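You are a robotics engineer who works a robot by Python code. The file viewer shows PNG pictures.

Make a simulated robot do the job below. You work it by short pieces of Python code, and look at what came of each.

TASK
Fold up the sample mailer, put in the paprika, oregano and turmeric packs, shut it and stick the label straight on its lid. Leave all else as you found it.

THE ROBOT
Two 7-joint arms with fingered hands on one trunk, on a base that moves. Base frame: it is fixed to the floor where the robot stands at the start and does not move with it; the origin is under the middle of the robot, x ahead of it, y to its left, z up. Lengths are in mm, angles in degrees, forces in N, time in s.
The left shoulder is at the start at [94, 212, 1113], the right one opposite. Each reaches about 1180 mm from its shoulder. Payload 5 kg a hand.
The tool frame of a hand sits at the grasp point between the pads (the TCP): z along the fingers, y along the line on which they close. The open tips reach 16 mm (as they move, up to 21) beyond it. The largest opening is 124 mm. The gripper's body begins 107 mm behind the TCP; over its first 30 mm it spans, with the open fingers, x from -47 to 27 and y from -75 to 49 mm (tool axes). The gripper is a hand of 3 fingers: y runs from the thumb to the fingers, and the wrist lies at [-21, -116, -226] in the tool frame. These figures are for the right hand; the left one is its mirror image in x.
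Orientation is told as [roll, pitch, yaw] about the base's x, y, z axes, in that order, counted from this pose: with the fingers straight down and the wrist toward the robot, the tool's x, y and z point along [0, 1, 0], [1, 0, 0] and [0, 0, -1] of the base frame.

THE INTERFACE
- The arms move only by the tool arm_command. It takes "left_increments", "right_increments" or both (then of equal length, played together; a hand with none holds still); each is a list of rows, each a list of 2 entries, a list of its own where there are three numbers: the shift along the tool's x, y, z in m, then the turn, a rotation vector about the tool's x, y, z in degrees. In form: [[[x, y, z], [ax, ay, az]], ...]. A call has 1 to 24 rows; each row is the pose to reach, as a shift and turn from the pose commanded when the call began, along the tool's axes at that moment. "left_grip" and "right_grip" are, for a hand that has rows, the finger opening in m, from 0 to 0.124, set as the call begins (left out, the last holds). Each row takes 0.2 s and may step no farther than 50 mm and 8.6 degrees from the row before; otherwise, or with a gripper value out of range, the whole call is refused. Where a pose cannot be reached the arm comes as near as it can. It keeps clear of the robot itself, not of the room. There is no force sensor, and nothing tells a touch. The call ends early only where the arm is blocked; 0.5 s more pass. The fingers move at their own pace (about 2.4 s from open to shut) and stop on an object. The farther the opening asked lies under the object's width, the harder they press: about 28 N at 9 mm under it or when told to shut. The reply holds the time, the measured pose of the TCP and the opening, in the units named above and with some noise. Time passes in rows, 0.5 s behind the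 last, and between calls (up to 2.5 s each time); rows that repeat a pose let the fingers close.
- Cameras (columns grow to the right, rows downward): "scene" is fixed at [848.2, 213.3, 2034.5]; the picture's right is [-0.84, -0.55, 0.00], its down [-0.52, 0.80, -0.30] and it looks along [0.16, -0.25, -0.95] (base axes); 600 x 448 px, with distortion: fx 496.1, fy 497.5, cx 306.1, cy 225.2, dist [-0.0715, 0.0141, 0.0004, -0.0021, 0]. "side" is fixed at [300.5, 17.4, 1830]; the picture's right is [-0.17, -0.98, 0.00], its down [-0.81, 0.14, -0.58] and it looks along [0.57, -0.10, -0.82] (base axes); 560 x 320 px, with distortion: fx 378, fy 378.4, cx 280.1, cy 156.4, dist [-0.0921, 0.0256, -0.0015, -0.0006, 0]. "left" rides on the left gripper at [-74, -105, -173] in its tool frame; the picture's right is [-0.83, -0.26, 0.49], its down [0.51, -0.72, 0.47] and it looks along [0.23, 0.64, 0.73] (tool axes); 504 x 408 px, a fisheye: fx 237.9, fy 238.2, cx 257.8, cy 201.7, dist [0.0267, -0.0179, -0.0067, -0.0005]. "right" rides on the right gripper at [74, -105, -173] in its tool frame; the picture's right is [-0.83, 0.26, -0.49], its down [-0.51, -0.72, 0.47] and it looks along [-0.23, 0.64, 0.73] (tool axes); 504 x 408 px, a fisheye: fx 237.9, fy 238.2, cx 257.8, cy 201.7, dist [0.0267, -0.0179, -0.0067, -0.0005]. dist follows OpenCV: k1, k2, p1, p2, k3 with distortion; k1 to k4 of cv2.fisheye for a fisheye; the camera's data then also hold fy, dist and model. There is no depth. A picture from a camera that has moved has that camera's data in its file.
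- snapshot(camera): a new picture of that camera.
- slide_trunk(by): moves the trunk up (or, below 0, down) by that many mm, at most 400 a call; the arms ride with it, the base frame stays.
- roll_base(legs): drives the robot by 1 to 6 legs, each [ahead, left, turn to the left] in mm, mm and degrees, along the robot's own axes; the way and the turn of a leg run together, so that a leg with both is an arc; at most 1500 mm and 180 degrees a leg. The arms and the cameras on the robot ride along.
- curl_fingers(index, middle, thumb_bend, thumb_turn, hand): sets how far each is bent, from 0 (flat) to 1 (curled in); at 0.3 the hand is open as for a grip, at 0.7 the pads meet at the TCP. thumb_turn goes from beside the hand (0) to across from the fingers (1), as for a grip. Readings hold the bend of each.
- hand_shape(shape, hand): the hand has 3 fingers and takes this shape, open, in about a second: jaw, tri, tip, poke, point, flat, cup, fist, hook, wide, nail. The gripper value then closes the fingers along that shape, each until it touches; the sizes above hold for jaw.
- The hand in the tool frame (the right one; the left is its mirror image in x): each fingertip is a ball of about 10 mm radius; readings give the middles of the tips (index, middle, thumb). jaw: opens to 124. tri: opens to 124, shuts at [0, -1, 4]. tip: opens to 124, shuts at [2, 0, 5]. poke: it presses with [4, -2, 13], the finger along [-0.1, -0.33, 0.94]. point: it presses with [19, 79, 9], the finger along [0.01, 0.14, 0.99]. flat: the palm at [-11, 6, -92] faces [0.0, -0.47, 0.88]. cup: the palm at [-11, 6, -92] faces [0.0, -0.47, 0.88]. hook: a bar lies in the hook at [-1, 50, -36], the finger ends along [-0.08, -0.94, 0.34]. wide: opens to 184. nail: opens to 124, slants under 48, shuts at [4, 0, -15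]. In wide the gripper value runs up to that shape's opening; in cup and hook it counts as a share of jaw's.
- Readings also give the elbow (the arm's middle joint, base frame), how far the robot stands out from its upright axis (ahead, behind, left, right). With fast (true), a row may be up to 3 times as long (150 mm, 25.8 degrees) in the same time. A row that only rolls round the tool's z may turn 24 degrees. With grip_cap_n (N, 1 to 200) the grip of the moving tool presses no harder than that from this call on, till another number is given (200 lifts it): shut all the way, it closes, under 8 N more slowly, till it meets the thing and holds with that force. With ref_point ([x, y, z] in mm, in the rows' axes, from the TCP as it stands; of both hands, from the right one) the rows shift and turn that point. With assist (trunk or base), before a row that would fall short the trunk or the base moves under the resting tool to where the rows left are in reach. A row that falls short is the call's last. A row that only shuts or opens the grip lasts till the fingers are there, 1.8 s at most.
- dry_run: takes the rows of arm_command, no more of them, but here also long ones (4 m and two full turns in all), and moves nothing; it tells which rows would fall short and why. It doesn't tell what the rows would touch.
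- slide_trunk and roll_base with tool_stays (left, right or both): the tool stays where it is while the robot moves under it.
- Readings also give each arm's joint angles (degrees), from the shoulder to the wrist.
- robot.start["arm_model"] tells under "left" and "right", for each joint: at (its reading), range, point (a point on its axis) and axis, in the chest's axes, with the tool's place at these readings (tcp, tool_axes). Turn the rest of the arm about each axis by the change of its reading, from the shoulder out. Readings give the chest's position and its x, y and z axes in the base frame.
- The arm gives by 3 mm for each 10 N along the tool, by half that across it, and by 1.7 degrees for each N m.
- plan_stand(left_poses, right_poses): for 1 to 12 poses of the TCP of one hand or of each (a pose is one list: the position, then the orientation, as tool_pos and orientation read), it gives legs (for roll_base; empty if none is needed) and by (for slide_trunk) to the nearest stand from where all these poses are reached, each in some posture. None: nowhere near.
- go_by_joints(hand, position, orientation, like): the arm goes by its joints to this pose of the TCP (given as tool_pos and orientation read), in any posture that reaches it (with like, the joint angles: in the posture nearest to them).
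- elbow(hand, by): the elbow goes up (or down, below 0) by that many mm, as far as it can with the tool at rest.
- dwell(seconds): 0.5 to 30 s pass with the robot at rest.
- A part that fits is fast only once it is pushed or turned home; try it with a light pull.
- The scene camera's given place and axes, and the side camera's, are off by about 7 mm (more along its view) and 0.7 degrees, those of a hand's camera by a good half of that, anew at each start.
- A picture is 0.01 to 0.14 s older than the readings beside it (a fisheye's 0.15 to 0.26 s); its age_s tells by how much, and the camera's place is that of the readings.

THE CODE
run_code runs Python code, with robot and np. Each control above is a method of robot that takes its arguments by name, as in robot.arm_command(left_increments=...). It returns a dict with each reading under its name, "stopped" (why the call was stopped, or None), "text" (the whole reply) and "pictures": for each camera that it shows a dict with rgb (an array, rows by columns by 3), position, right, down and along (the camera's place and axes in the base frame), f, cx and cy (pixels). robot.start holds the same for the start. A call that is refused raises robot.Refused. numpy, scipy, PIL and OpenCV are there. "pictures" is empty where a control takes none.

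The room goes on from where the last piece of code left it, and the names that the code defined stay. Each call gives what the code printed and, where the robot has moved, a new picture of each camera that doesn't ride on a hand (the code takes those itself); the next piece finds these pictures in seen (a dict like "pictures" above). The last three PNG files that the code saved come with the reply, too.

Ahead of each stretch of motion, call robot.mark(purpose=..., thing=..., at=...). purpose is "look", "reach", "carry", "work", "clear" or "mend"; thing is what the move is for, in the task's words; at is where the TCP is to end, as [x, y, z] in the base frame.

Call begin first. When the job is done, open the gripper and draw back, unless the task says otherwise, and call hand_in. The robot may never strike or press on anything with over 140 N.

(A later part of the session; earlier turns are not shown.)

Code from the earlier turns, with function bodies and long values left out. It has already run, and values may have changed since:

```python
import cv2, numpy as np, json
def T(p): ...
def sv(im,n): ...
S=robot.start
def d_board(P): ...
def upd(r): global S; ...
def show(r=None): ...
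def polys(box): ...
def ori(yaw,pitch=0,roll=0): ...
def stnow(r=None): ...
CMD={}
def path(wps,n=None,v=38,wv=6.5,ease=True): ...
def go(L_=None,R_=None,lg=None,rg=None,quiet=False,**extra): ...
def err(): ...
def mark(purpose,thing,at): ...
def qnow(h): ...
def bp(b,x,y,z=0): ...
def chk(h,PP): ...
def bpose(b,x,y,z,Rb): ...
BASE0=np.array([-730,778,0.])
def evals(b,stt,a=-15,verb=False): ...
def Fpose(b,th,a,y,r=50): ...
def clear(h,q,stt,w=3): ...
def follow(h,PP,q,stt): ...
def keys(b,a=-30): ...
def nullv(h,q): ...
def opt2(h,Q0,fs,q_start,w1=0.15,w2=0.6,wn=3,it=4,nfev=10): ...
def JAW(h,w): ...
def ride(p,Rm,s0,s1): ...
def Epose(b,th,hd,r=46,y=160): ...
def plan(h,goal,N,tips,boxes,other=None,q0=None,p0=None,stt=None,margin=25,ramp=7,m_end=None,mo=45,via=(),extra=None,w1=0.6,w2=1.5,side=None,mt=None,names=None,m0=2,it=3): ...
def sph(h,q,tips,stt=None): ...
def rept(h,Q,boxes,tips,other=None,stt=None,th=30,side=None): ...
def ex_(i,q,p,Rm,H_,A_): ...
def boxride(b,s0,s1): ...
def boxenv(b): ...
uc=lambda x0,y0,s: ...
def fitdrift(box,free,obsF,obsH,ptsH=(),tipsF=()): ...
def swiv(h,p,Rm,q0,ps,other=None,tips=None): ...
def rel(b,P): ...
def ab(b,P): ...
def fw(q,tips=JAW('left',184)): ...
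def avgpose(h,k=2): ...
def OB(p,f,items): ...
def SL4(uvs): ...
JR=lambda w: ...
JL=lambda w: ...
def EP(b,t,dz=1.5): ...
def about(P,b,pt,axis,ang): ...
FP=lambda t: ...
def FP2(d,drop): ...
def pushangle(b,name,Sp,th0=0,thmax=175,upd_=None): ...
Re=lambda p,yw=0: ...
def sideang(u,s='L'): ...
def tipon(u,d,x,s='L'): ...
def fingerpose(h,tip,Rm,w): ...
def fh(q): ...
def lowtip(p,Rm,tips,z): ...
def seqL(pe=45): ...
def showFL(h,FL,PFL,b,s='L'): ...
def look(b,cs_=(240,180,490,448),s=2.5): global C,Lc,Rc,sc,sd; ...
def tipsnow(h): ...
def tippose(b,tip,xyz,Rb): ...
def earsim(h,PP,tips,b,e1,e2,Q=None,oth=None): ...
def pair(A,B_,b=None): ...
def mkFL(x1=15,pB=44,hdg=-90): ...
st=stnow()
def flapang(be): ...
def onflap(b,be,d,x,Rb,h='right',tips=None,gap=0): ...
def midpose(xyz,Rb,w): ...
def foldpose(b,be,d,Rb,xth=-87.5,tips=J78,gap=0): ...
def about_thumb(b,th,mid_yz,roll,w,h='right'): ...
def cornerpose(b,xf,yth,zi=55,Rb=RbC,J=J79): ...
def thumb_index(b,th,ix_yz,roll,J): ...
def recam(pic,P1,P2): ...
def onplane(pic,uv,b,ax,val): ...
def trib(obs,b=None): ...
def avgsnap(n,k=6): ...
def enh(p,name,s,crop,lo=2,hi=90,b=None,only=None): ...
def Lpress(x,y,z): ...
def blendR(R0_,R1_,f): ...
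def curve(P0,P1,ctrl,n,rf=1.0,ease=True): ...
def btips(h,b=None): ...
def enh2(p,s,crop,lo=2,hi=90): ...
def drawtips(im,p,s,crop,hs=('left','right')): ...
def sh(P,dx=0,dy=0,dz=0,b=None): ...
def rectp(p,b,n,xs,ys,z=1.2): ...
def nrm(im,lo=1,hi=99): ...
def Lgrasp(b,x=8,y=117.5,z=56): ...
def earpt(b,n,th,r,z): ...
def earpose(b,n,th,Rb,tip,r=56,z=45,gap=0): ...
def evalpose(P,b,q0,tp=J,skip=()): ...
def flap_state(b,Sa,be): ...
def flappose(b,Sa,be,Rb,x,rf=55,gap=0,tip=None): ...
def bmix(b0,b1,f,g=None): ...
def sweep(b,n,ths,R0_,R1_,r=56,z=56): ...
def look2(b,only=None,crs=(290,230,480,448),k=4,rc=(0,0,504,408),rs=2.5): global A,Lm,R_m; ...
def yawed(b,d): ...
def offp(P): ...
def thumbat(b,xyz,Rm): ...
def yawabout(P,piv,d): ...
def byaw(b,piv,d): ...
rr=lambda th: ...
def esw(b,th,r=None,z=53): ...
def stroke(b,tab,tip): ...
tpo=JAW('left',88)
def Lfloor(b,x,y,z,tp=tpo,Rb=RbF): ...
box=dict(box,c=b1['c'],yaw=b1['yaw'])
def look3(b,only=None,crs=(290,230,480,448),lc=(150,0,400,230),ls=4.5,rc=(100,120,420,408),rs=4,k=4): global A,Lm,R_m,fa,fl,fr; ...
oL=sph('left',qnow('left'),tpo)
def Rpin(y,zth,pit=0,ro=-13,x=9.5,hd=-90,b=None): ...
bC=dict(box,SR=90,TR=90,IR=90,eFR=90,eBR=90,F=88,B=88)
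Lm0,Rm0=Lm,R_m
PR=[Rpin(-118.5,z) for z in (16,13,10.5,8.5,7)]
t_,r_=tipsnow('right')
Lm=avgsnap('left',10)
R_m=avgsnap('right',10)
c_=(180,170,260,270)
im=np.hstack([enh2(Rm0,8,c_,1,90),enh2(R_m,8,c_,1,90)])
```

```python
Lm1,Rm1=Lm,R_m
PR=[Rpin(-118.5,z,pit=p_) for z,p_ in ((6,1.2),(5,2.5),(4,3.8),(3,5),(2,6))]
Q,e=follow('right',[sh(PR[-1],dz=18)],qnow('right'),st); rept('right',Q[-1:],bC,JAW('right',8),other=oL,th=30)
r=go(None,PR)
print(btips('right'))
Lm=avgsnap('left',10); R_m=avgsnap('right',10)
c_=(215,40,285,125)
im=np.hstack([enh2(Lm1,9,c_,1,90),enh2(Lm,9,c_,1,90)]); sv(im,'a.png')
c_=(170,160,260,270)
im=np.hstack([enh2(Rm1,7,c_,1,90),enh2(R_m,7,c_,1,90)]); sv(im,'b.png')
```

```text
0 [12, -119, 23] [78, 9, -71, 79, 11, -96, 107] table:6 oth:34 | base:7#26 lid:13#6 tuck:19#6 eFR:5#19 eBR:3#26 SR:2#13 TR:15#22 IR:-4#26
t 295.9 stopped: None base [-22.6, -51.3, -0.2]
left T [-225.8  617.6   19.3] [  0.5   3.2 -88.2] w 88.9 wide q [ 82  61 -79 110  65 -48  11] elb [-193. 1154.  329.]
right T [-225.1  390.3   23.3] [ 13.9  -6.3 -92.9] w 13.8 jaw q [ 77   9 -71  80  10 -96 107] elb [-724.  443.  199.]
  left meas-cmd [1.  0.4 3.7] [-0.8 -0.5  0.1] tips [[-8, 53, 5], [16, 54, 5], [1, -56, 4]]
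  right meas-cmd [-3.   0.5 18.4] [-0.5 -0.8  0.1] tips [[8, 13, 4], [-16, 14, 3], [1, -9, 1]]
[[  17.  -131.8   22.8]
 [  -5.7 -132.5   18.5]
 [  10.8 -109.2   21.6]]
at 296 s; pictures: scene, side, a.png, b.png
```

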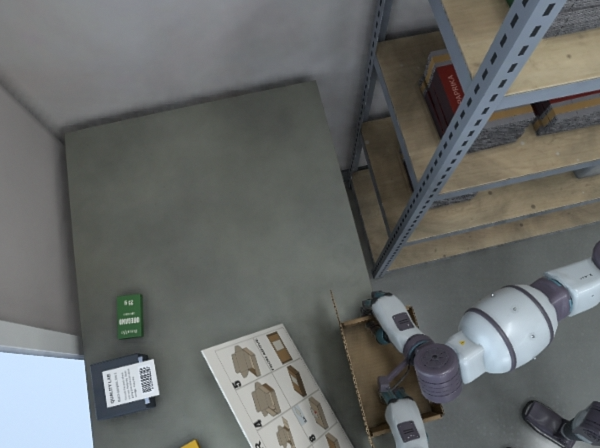

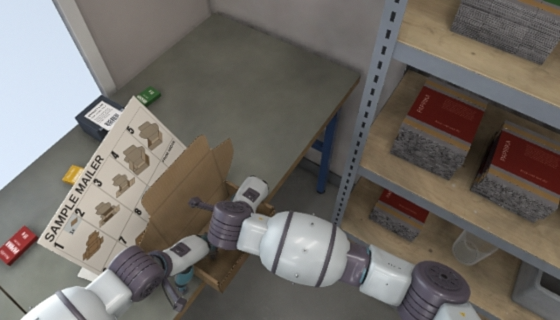

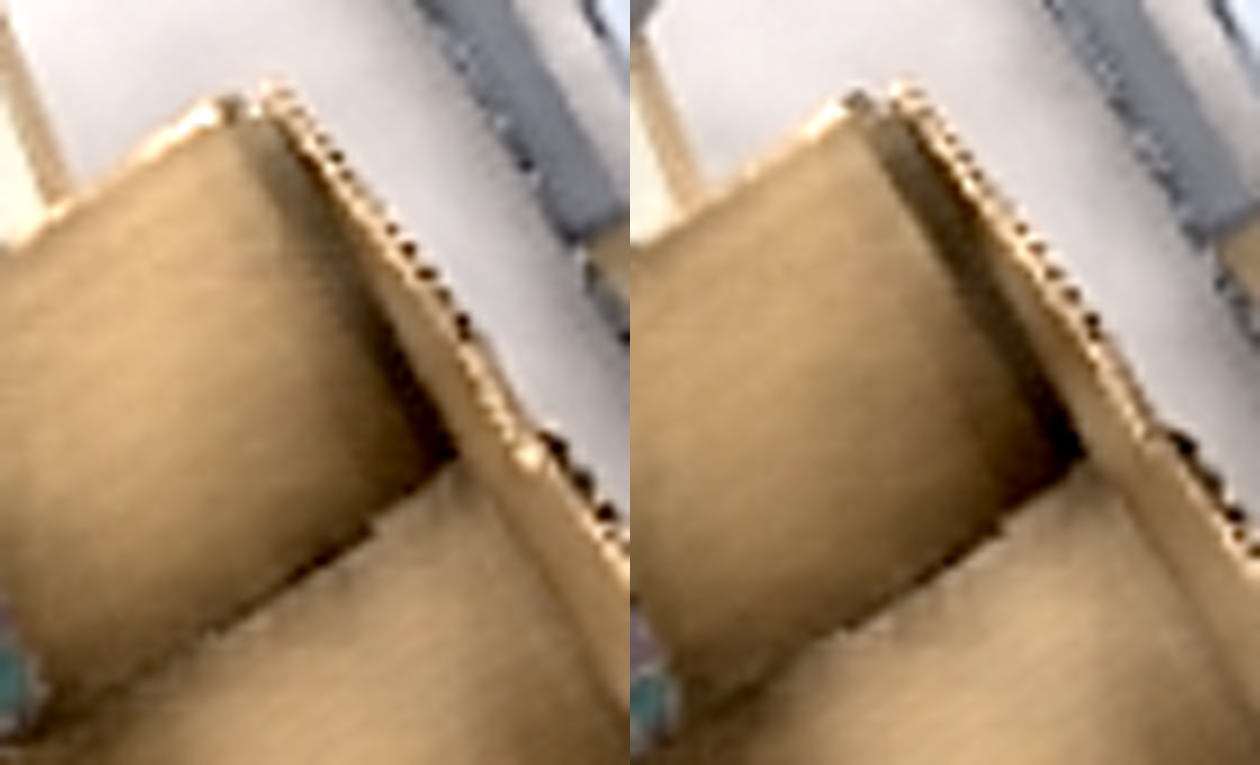

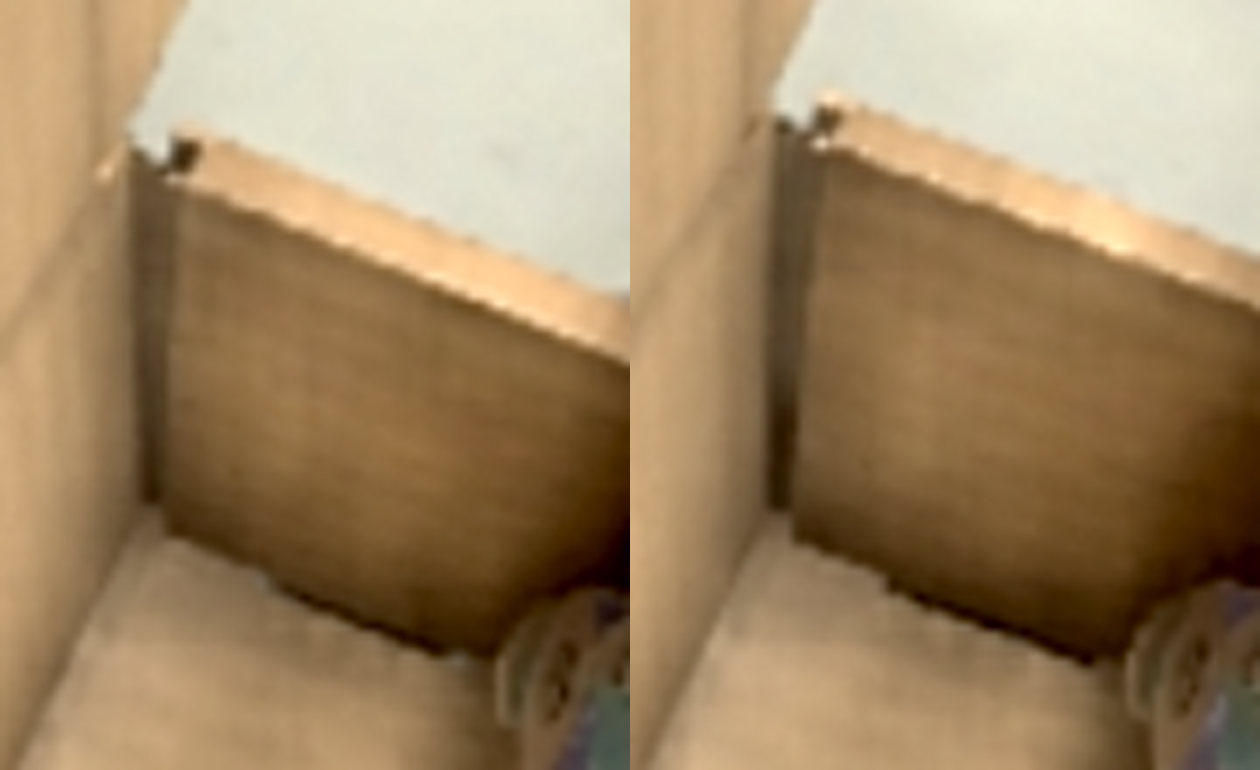

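```python
Lm2,Rm2=Lm,R_m
r=go(None,[Rpin(-118.5,z,pit=6) for z in (4,6,7.5,7.5)],grip_cap_n=14); print(btips('right'))
Lm=avgsnap('left',10); R_m=avgsnap('right',10)
c_=(215,40,285,125)
im=np.hstack([enh2(Lm2,9,c_,1,90),enh2(Lm,9,c_,1,90)]); sv(im,'a.png')
c_=(170,160,260,270)
im=np.hstack([enh2(Rm2,7,c_,1,90),enh2(R_m,7,c_,1,90)]); sv(im,'b.png')
```

```text
t 297.2 stopped: None base [-22.6, -51.3, -0.2]
left T [-224.3  616.8   21.1] [  0.5   3.2 -88.3] w 88.7 wide q [ 82  61 -79 110  65 -48  11] elb [-188. 1153.  330.]
right T [-224.3  389.3   17.7] [ 13.5  -6.2 -92.8] w 14.4 jaw q [ 77   9 -71  80  10 -96 107] elb [-725.  444.  198.]
  left meas-cmd [ 2.5 -0.4  5.5] [-0.8 -0.5 -0. ] tips [[-8, 53, 5], [15, 53, 5], [1, -56, 4]]
  right meas-cmd [-2.1 -0.4  7.3] [-0.4 -0.4  0.2] tips [[8, 14, 4], [-15, 15, 4], [2, -12, 0]]
[[  18.2 -133.7   17. ]
 [  -3.9 -134.7   12. ]
 [  12.  -107.9   16.6]]
at 297 s; pictures: scene, side, a.png, b.png
```

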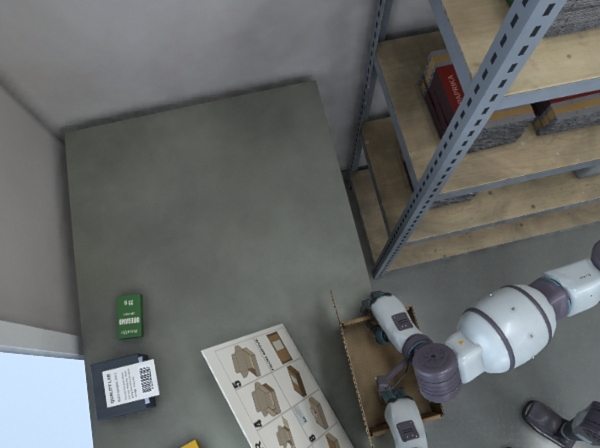

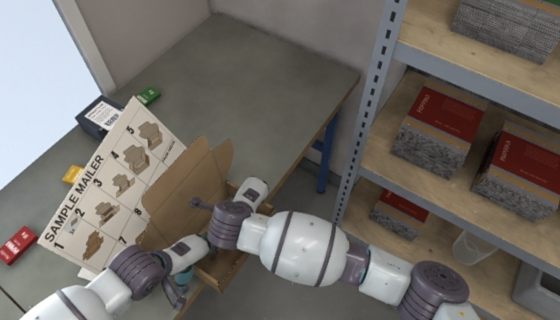

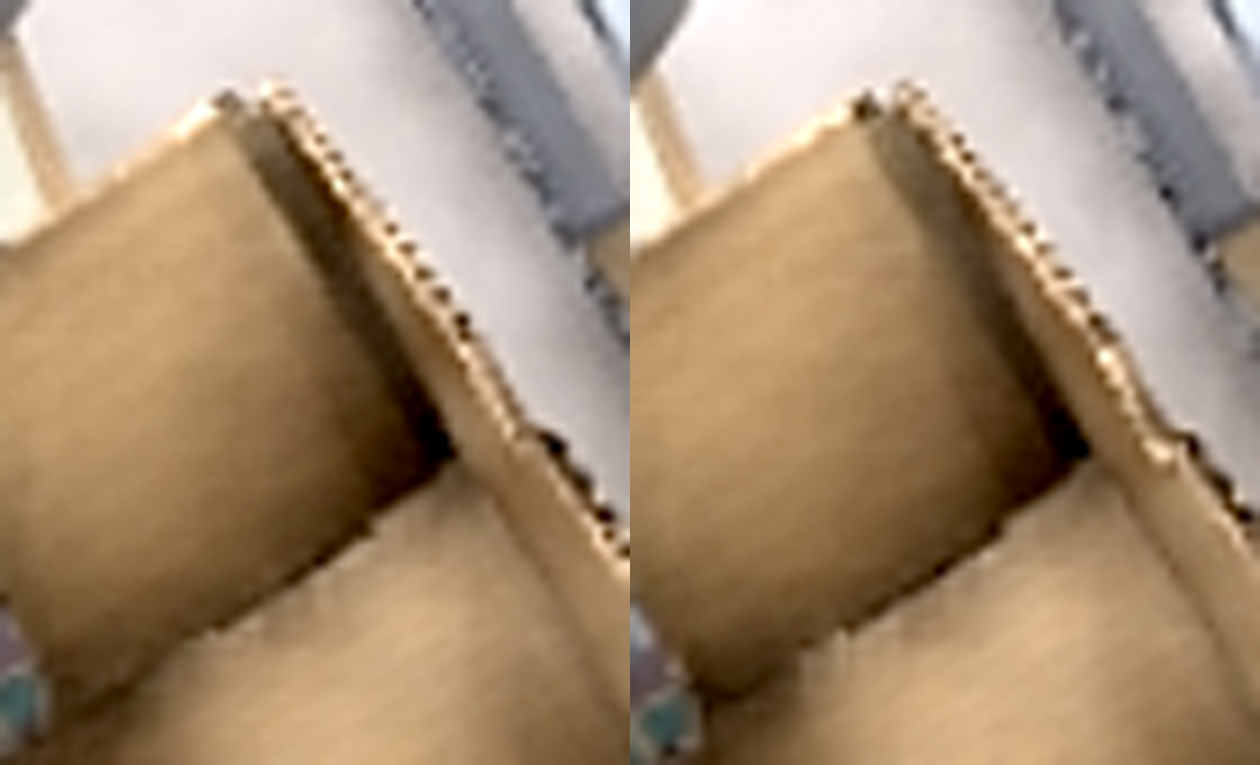

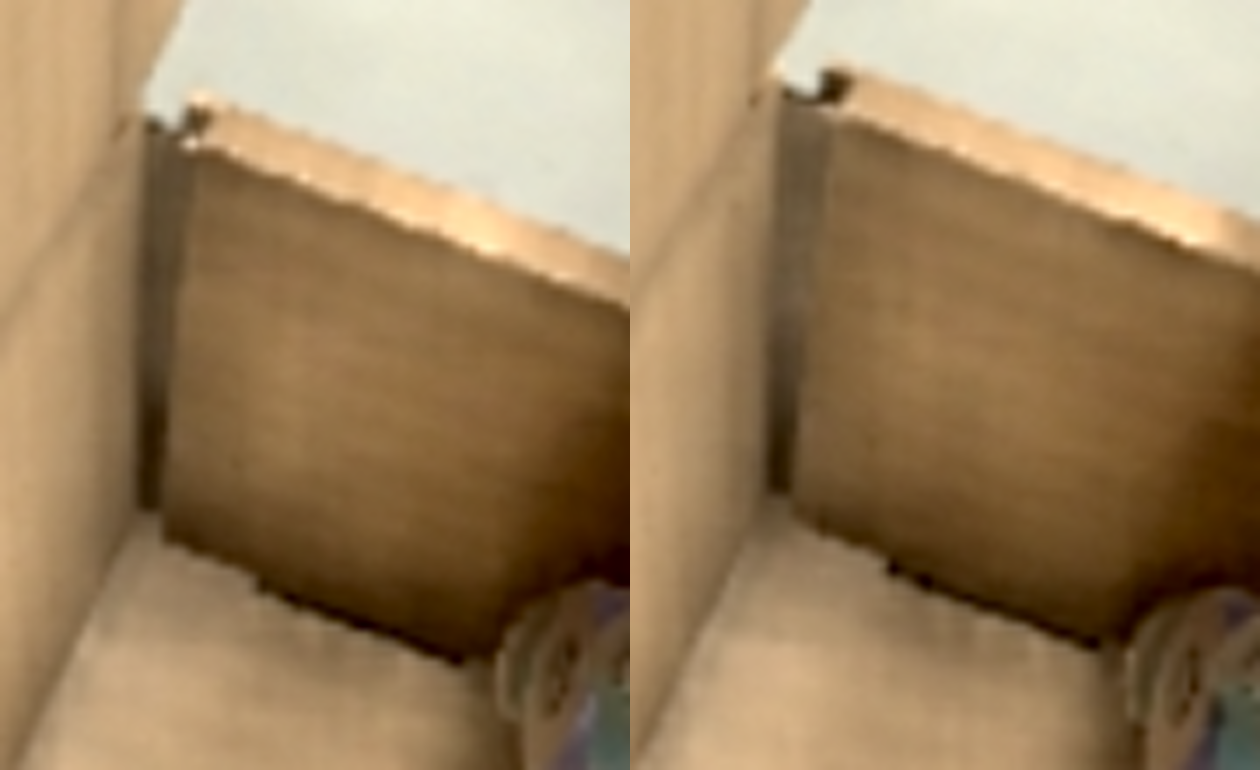

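```python
Lm3,Rm3=Lm,R_m
r=go(None,[Rpin(-118.5,z,pit=p_,ro=-13.5) for z,p_ in ((7.5,6.8),(7.5,7.6),(7.5,8.4),(7.5,9))],grip_cap_n=7); print(btips('right')); print(S['right_bend'])
Lm=avgsnap('left',10); R_m=avgsnap('right',10)
c_=(215,40,285,125)
im=np.hstack([enh2(Lm3,9,c_,1,90),enh2(Lm,9,c_,1,90)]); sv(im,'a.png')
c_=(170,155,260,265)
im=np.hstack([enh2(Rm3,7,c_,1,90),enh2(R_m,7,c_,1,90)]); sv(im,'b.png')
```

```text
t 298.5 stopped: None base [-22.6, -51.3, -0.2]
left T [-224.7  616.8   21. ] [  0.2   3.3 -88.4] w 89.2 wide q [ 82  61 -79 110  66 -48  11] elb [-191. 1154.  330.]
right T [-224.8  390.6   17.3] [ 13.8  -8.7 -93.2] w 14.4 jaw q [ 78   9 -73  80   8 -96 109] elb [-718.  443.  199.]
  left meas-cmd [ 2.1 -0.4  5.4] [-0.7 -0.2 -0.1] tips [[-8, 53, 5], [16, 54, 5], [1, -56, 4]]
  right meas-cmd [-2.7  0.8  6.9] [ 0.  -0.1  0.5] tips [[8, 14, 4], [-15, 15, 4], [1, -11, 2]]
[[  18.1 -133.    17.6]
 [  -4.5 -133.7   12.2]
 [  11.1 -107.2   13.9]]
[0.68, 0.67, 0.66, 1.0]
at 299 s; pictures: scene, side, a.png, b.png
```

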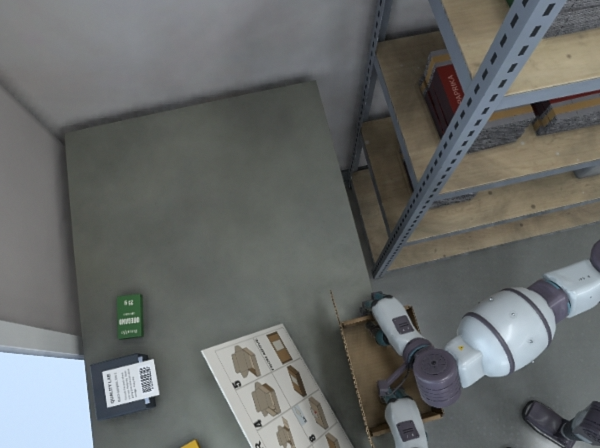

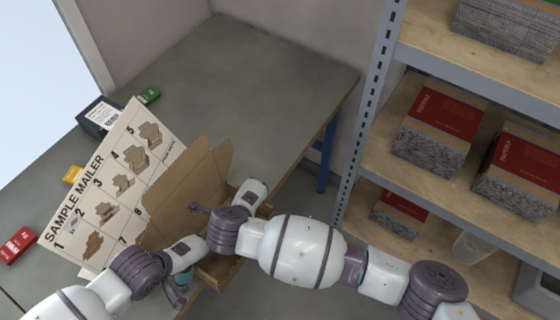

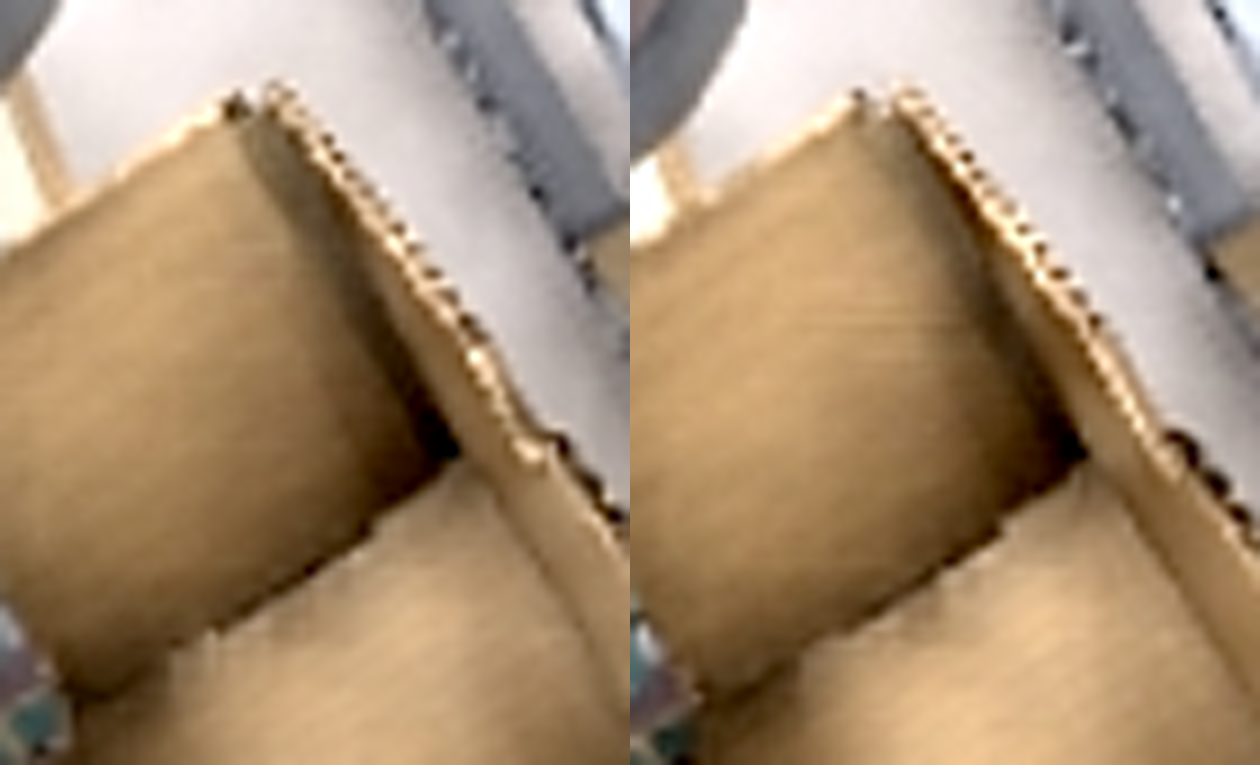

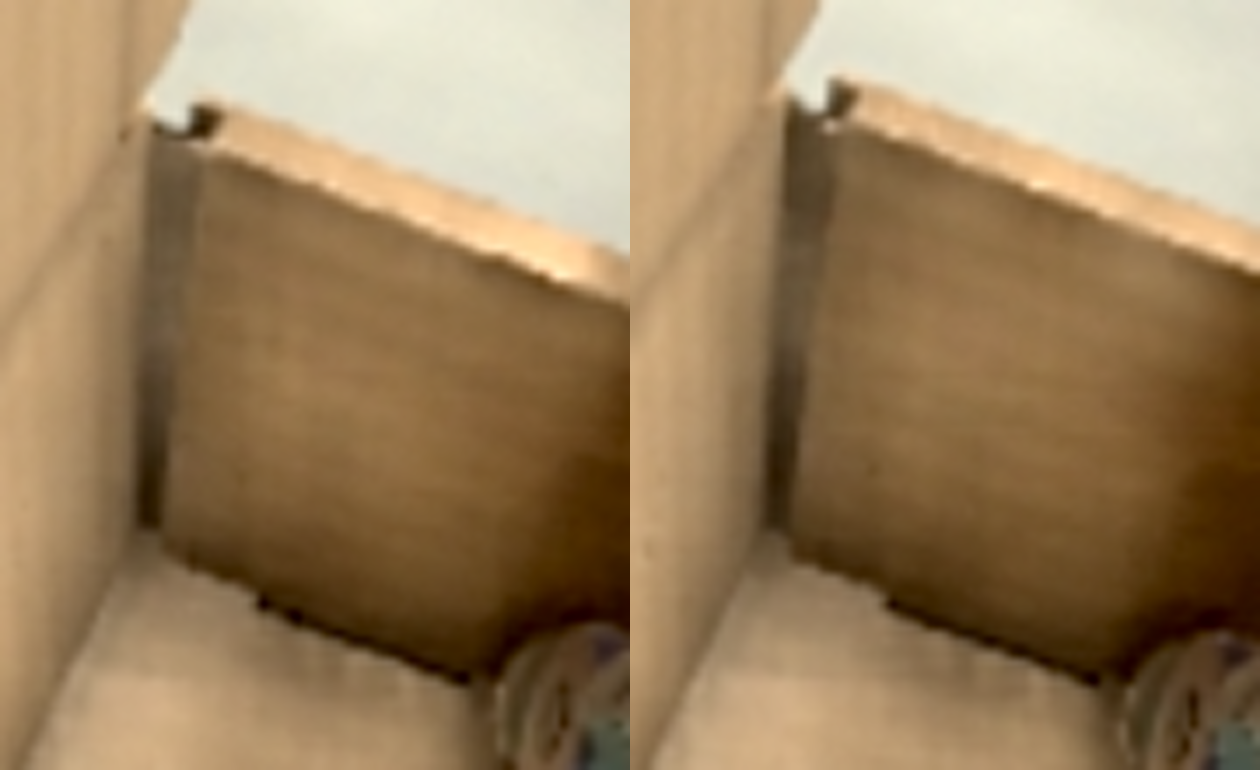

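```python
Lm4,Rm4=Lm,R_m
r=upd(robot.curl_fingers(thumb_bend=0.60,hand='right')); show(); err(); print(btips('right')); print(S['right_bend'])
Lm=avgsnap('left',10); R_m=avgsnap('right',10)
c_=(190,40,285,140)
im=np.hstack([enh2(Lm4,7,c_,1,90),enh2(Lm,7,c_,1,90)]); sv(im,'a.png')
c_=(170,155,280,290)
im=np.hstack([enh2(Rm4,6,c_,1,90),enh2(R_m,6,c_,1,90)]); sv(im,'b.png')
```

```text
t 299.8 stopped: None base [-22.6, -51.3, -0.2]
left T [-224.3  616.6   20.9] [  0.4   3.3 -88.3] w 88.8 wide q [ 82  61 -79 110  65 -48  11] elb [-190. 1152.  330.]
right T [-226.2  388.2   15.9] [ 13.8  -8.8 -93.2] w 14.6 fingers q [ 78   9 -73  80   8 -96 109] elb [-718.  443.  199.]
  left meas-cmd [ 2.5 -0.6  5.3] [-0.7 -0.4 -0. ] tips [[-8, 53, 5], [15, 54, 5], [1, -56, 4]]
  right meas-cmd [-4.  -1.6  5.5] [-0.1 -0.1  0.5] tips [[9, 14, 5], [-15, 16, 5], [2, -14, 0]]
[[  17.5 -134.7   15.5]
 [  -5.9 -137.8    9.7]
 [  10.1 -106.5   13.9]]
[0.67, 0.66, 0.62, 1.0]
at 300 s; pictures: scene, side, a.png, b.png
```

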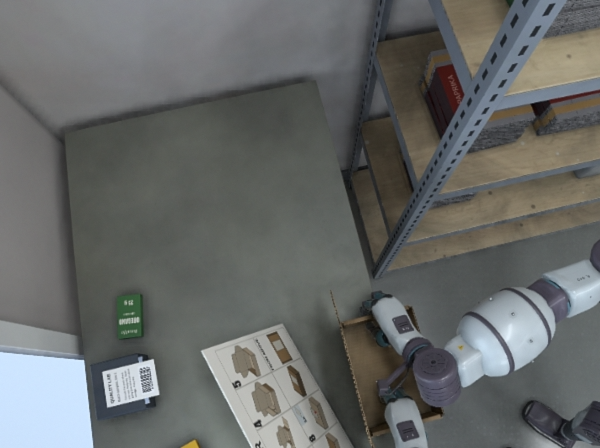

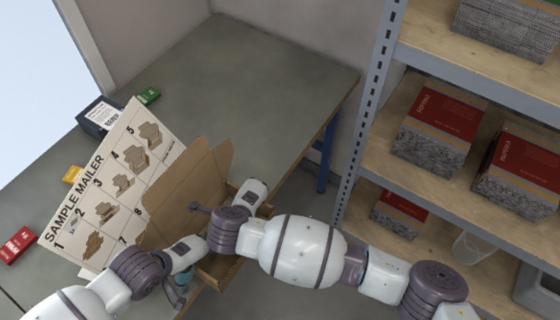

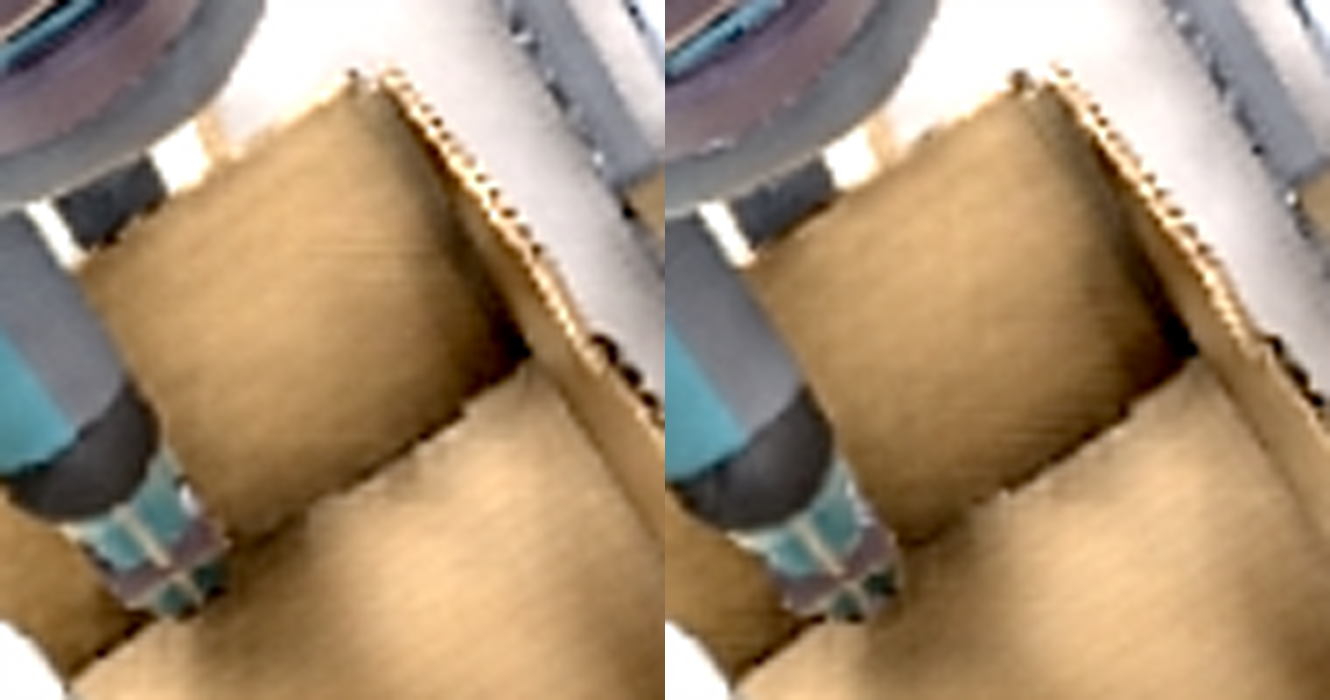

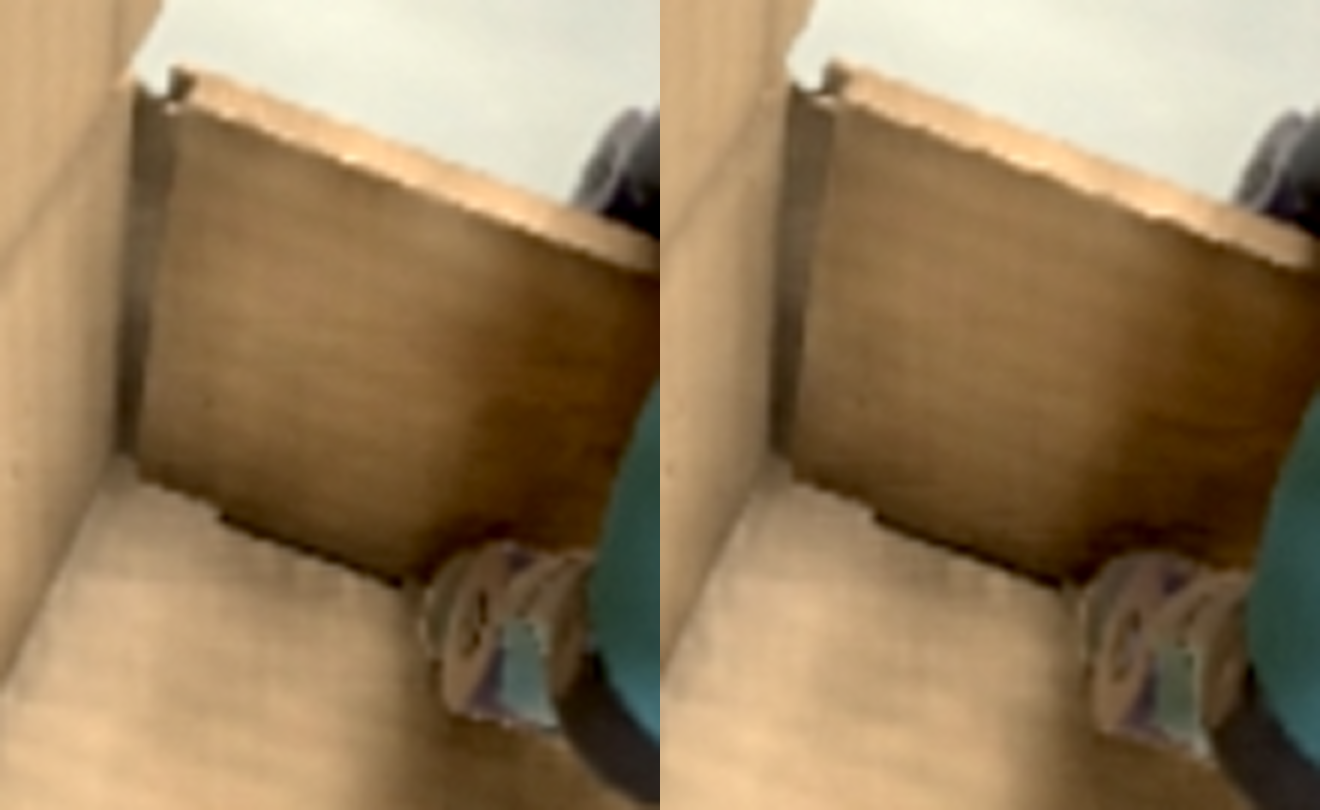

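```python
Lm5,Rm5=Lm,R_m
r=go(None,[Rpin(-117.5,z,pit=p_,ro=-13.5) for z,p_ in ((11,8),(14,7),(16,6))]); print(btips('right')); print(S['right_bend'])
Lm=avgsnap('left',10); R_m=avgsnap('right',10)
c_=(190,40,285,140)
im=np.hstack([enh2(Lm5,7,c_,1,90),enh2(Lm,7,c_,1,90)]); sv(im,'a.png')
c_=(170,155,280,290)
im=np.hstack([enh2(Rm5,6,c_,1,90),enh2(R_m,6,c_,1,90)]); sv(im,'b.png')
t_,r_=tipsnow('right'); print([rel(box,(x,np.eye(3)))[0].round(1) for x in t_])
```

```text
t 300.9 stopped: None base [-22.6, -51.3, -0.2]
left T [-224.   617.3   19.7] [  0.3   3.3 -88.5] w 88.7 wide q [ 82  61 -79 110  66 -48  11] elb [-190. 1153.  332.]
right T [-224.3  390.7   20.5] [ 13.8  -6.2 -92.9] w 23.0 fingers q [ 78  10 -71  80  10 -96 108] elb [-727.  442.  200.]
  left meas-cmd [2.7 0.1 4.1] [-0.7 -0.3 -0.2] tips [[-8, 53, 5], [15, 53, 5], [1, -56, 4]]
  right meas-cmd [-2.1 -0.1  1.6] [-0.4 -0.2  0.1] tips [[8, 14, 5], [-15, 16, 5], [2, -22, 2]]
[[  18.8 -132.8   19.5]
 [  -4.  -135.    13.5]
 [  12.9  -96.3   16.6]]
[0.66, 0.66, 0.6, 1.0]
[array([  19.3, -133.3,   19. ]), array([  -4. , -133.3,   14. ]), array([ 12.5, -95.6,  17. ])]
at 301 s; pictures: scene, side, a.png, b.png
```

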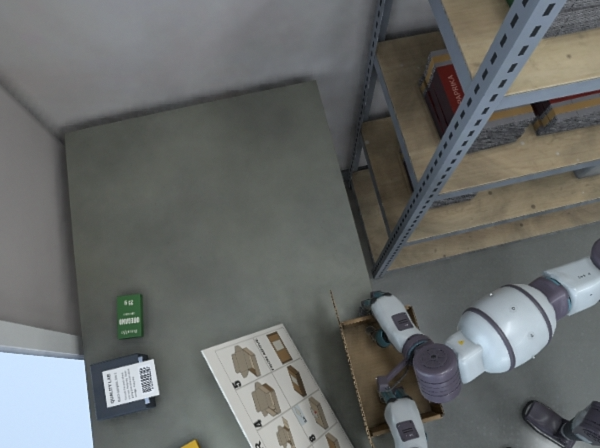

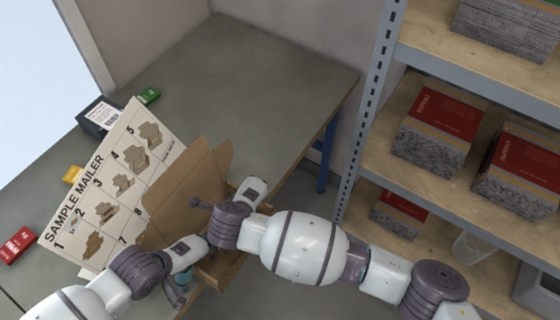

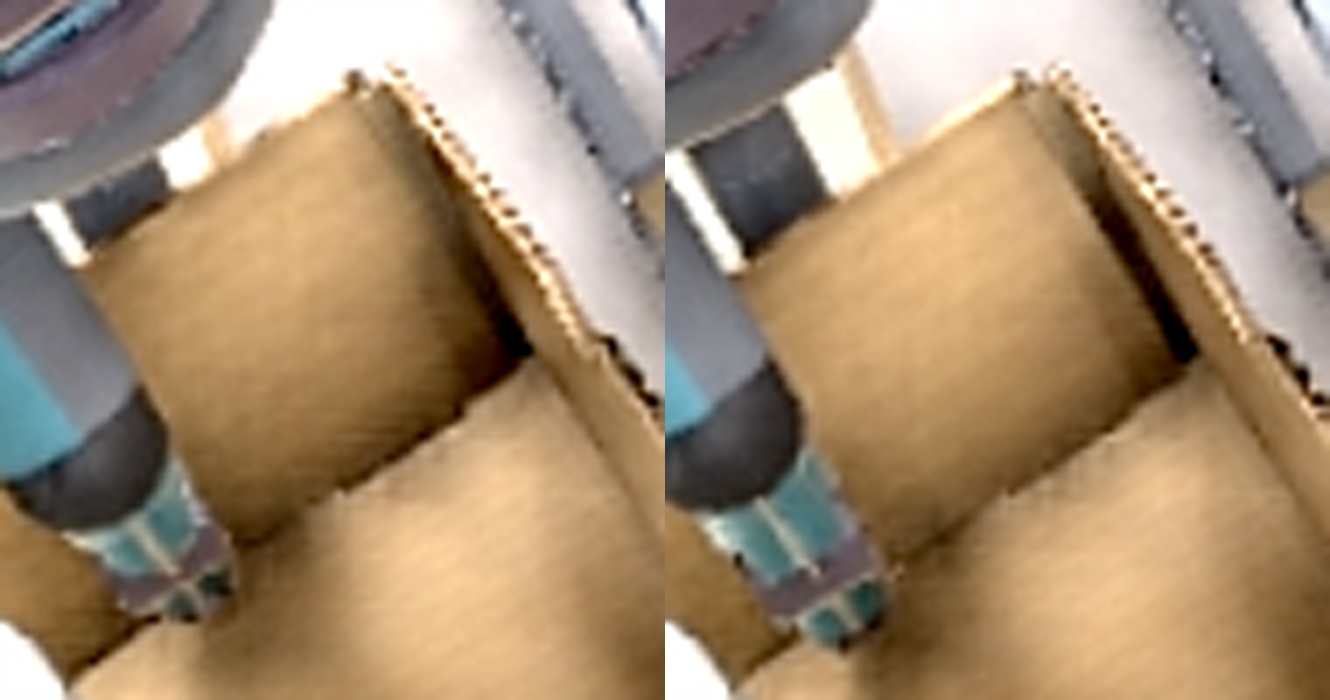

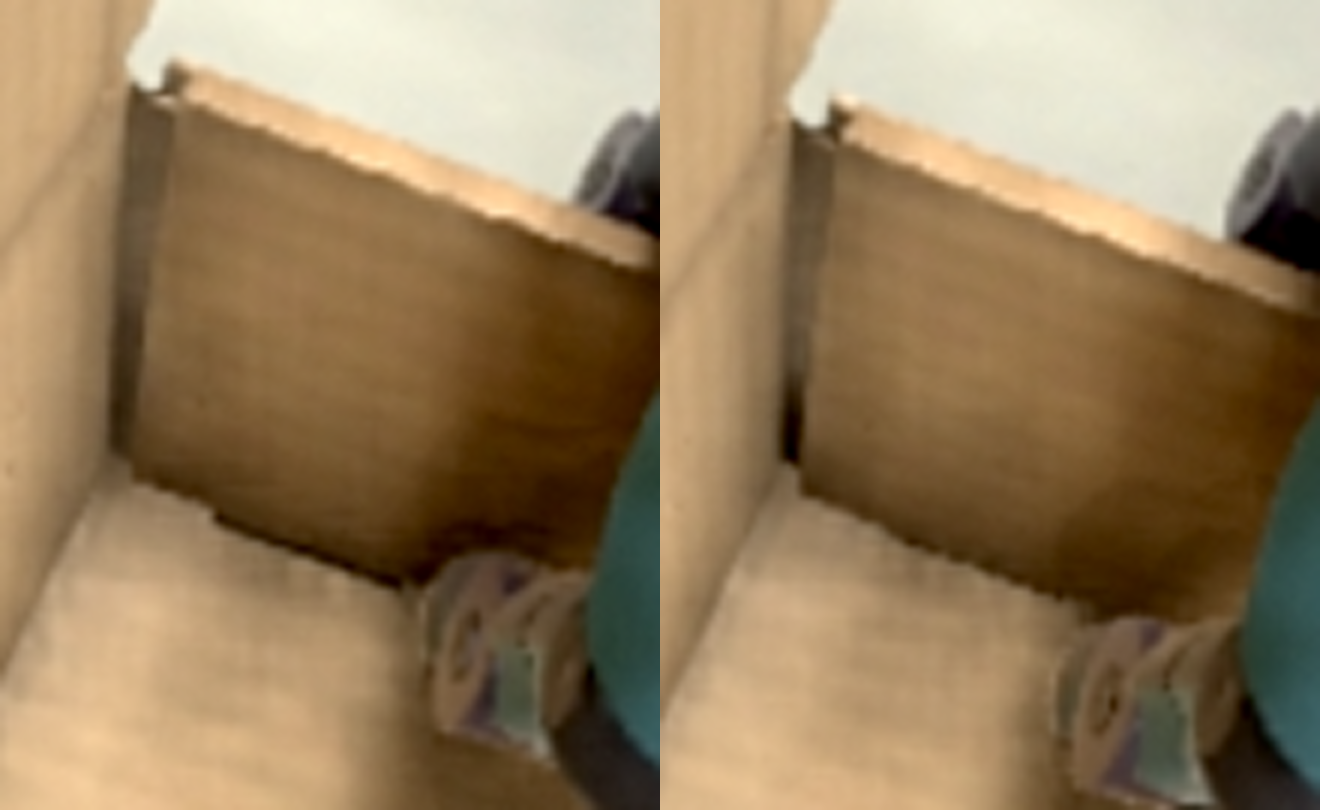

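```python
A=avgsnap('scene',8); Sd=avgsnap('side',8)
sv(enh2(A,2.2,(0,0,600,448),1,95),'a.png'); sv(enh2(Sd,2.6,(0,0,560,320),1,95),'b.png')
print(T(A['position']),T(Sd['position']),BASE0,st)
```

```text
[ -60.39421094  486.36533793 1180.94405111] [-565.60528452  760.04592477  972.19856552] [-730.  778.    0.] (array([-817.80922526,  932.99630849,  459.8       ]), array([[ 0.62375029,  0.74583308,  0.23381316],
       [-0.69833163,  0.66613288, -0.26191587],
       [-0.35109615,  0.00009098,  0.93633941]]))
at 301 s; pictures: a.png, b.png
```

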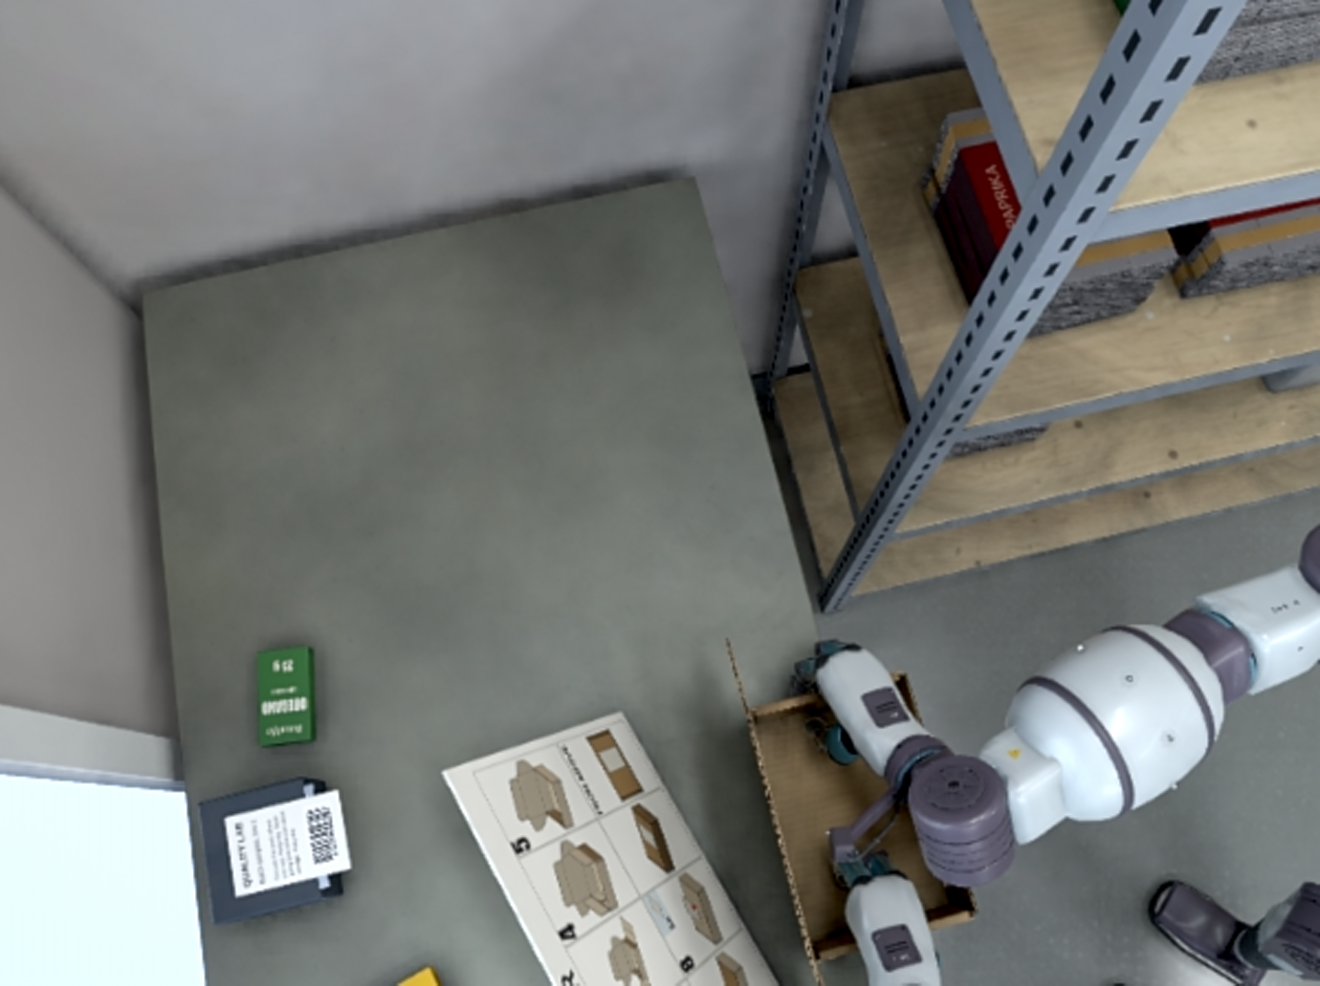

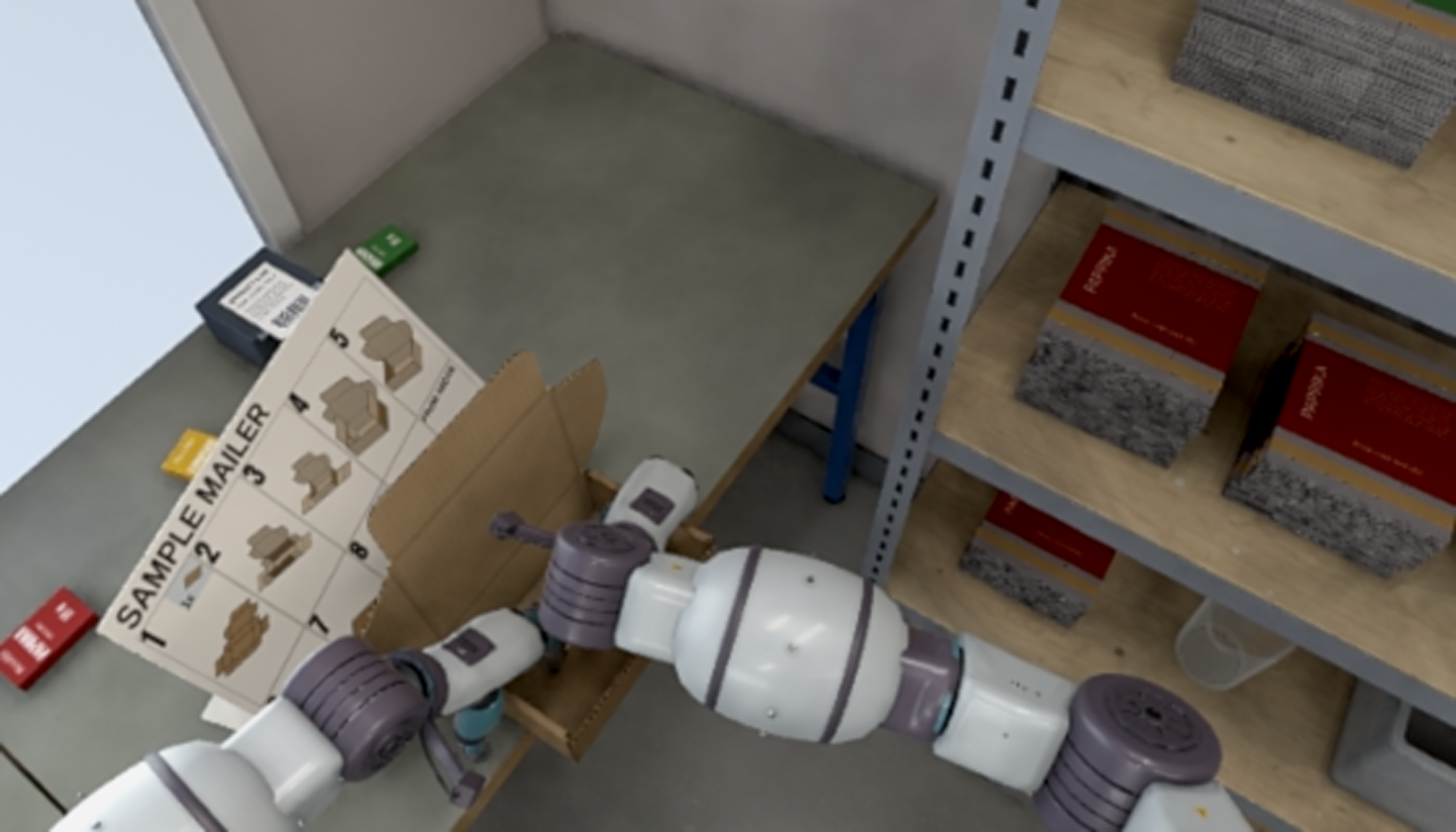

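```python
BASE0=T([S['robot x, y, heading'][0],S['robot x, y, heading'][1],852]); st=stnow(); print(BASE0)
box=dict(box,c=tuple(bp(box,0,-3.5)[:2]),SR=90,TR=90,IR=90,eFR=90,eBR=90,F=87.5,B=87.5)
J36=JAW('right',36); print(J36)
def Rth(b,x,y,z,pit=0,ro=-14,hd=-90): return offp(tippose(b,J36[2],(x,y,z),ori(hd,pit,ro)))
P0=CMD['right']
wps=[P0,offp(bpose(box,9.5,-117,40,ori(-90,3,-14))),offp(bpose(box,9,-118,88,ori(-90,0,-14))),Rth(box,9,-100,99),Rth(box,9,-115,97)]
PR=path(wps,n=9)+[Rth(box,9,-115,z) for z in (92,87,83,79.5)]
print(chk('right',PR))
Q,e=follow('right',PR,qnow('right'),st); oL=sph('left',qnow('left'),tpo); rept('right',Q,box,J36,other=oL,th=20)
box2=dict(box,c=(-172,410),yaw=-1.6)
PRs=path([Rth(box,9,-115,86),Rth(box2,9,-115,86)],n=8); Pl=rel(box,CMD['left']); PLs=path([CMD['left'],ab(box2,Pl)],n=8)
Q2,e=follow('right',PRs,Q[-1],st); QL,e2=follow('left',PLs,qnow('left'),st); print(e,e2)
rept('right',Q2[-1:],box2,J36,other=sph('left',QL[-1],tpo),th=20); rept('left',QL[-1:],box2,tpo,th=20)
print({n:round(d_board(np.array(pg)).min()) for n,pg in polys(box2).items()})
```

```text
[-836.14601535  958.19555708    0.        ]
[[  8.29032258  27.70967742   5.        ]
 [-16.          28.           5.        ]
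 [  0.         -28.70967742   3.        ]]
(14, np.float64(1.5))
0 [12, -116, 28] [78, 10, -70, 81, 12, -96, 107] table:11 oth:45 | base:11#26 lid:19#6 eFR:16#19 eBR:15#13 SR:13#13 IR:13#26
1 [12, -117, 37] [78, 10, -69, 81, 13, -96, 106] table:20 oth:58 | eFR:17#19 eBR:16#13 SR:14#13 IR:12#26
2 [12, -118, 49] [79, 10, -68, 82, 15, -96, 105] table:31 oth:71 | eFR:17#19 eBR:17#13 SR:15#13 TR:20#25 IR:12#26
3 [12, -118, 63] [79, 11, -67, 83, 16, -97, 104] table:45 | eFR:18#19 eBR:17#13 SR:15#13 TR:16#25 IR:12#26
4 [12, -118, 77] [80, 11, -66, 83, 17, -98, 104]  | eFR:18#19 eBR:17#13 SR:15#13 TR:12#26 IR:11#26
5 [11, -119, 89] [81, 11, -65, 84, 18, -99, 103]  | SR:16#19 TR:12#26 IR:12#26
6 [11, -126, 100] [81, 11, -65, 84, 19, -99, 102]  | SR:19#26 TR:13#26 IR:13#26
7 [11, -135, 101] [82, 11, -65, 83, 19, -98, 102]  | SR:14#26 TR:10#26 IR:10#26
8 [11, -144, 99] [82, 12, -65, 82, 19, -97, 101]  | eBR:17#26 SR:8#26 TR:8#26 IR:8#26
9 [11, -144, 94] [81, 12, -65, 82, 19, -97, 101]  | eBR:12#26 SR:3#26 TR:3#26 IR:3#26
10 [11, -144, 89] [81, 12, -65, 82, 19, -96, 102]  | eFR:19#26 eBR:8#26 SR:-1#26 TR:-2#26 IR:-2#26
11 [11, -144, 85] [81, 12, -65, 82, 19, -96, 102]  | eFR:16#26 eBR:4#26 SR:-4#26 TR:-6#26 IR:-5#26
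12 [11, -144, 81] [81, 12, -65, 81, 18, -96, 102]  | eFR:14#26 eBR:1#26 SR:-6#26 TR:-10#26 IR:-7#26
0.27705528356396203 0.26278632539373503
0 [11, -144, 88] [87, 6, -64, 59, 20, -83, 94]  | eFR:18#26 eBR:7#26 SR:-2#26 TR:-3#26 IR:-2#26
0 [1, 112, 16] [85, 50, -78, 92, 73, -50, 2] table:-3 | base:-5#19 SL:16#21 TL:16#21 IL:19#4 dL:16#1
{'base': 18, 'F': 164, 'B': 18, 'lid': 54, 'tuck': 121, 'eFL': 98, 'eBL': 19, 'SL': 17, 'TL': 55, 'IL': 25, 'dL': 56, 'eFR': 165, 'eBR': 92, 'SR': 93, 'TR': 116, 'IR': 93, 'dR': 113}
at 301 s; pictures: none, as the robot has not moved
```

```python
Lm6=Lm
mark('work','sample mailer: press the far inner flap home',PR[-1][0])
r=go(None,PR,rg=36,grip_cap_n=200); print(btips('right'))
look3(box,only=['SR','TR','IR','F','B','base'],lc=(130,0,300,160),ls=7,rc=(140,140,400,400),rs=4.5,k=6)
```

```text
t 304.1 stopped: None base [-22.6, -51.3, -0.2]
left T [-226.8  617.7   19.5] [  0.4   3.2 -88.4] w 89.2 wide q [ 82  61 -79 110  65 -48  11] elb [-190. 1154.  332.]
right T [-226.2  362.7   88.7] [ 14.5   0.5 -91.5] w 37.3 jaw q [ 81  12 -64  82  19 -96 102] elb [-733.  422.  227.]
  left meas-cmd [-0.1  0.5  3.9] [-0.8 -0.4 -0.1] tips [[-8, 53, 5], [16, 56, 4], [1, -56, 4]]
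  right meas-cmd [-2.   1.6  7.3] [ 0.5 -0.5  0.1] tips [[8, 28, 5], [-14, 28, 6], [1, -28, 3]]
[[  18.3 -170.1   85.6]
 [  -3.4 -170.1   79.3]
 [  10.4 -115.    86.5]]
at 304 s; pictures: scene, side, a.png, b.png, c.png
```

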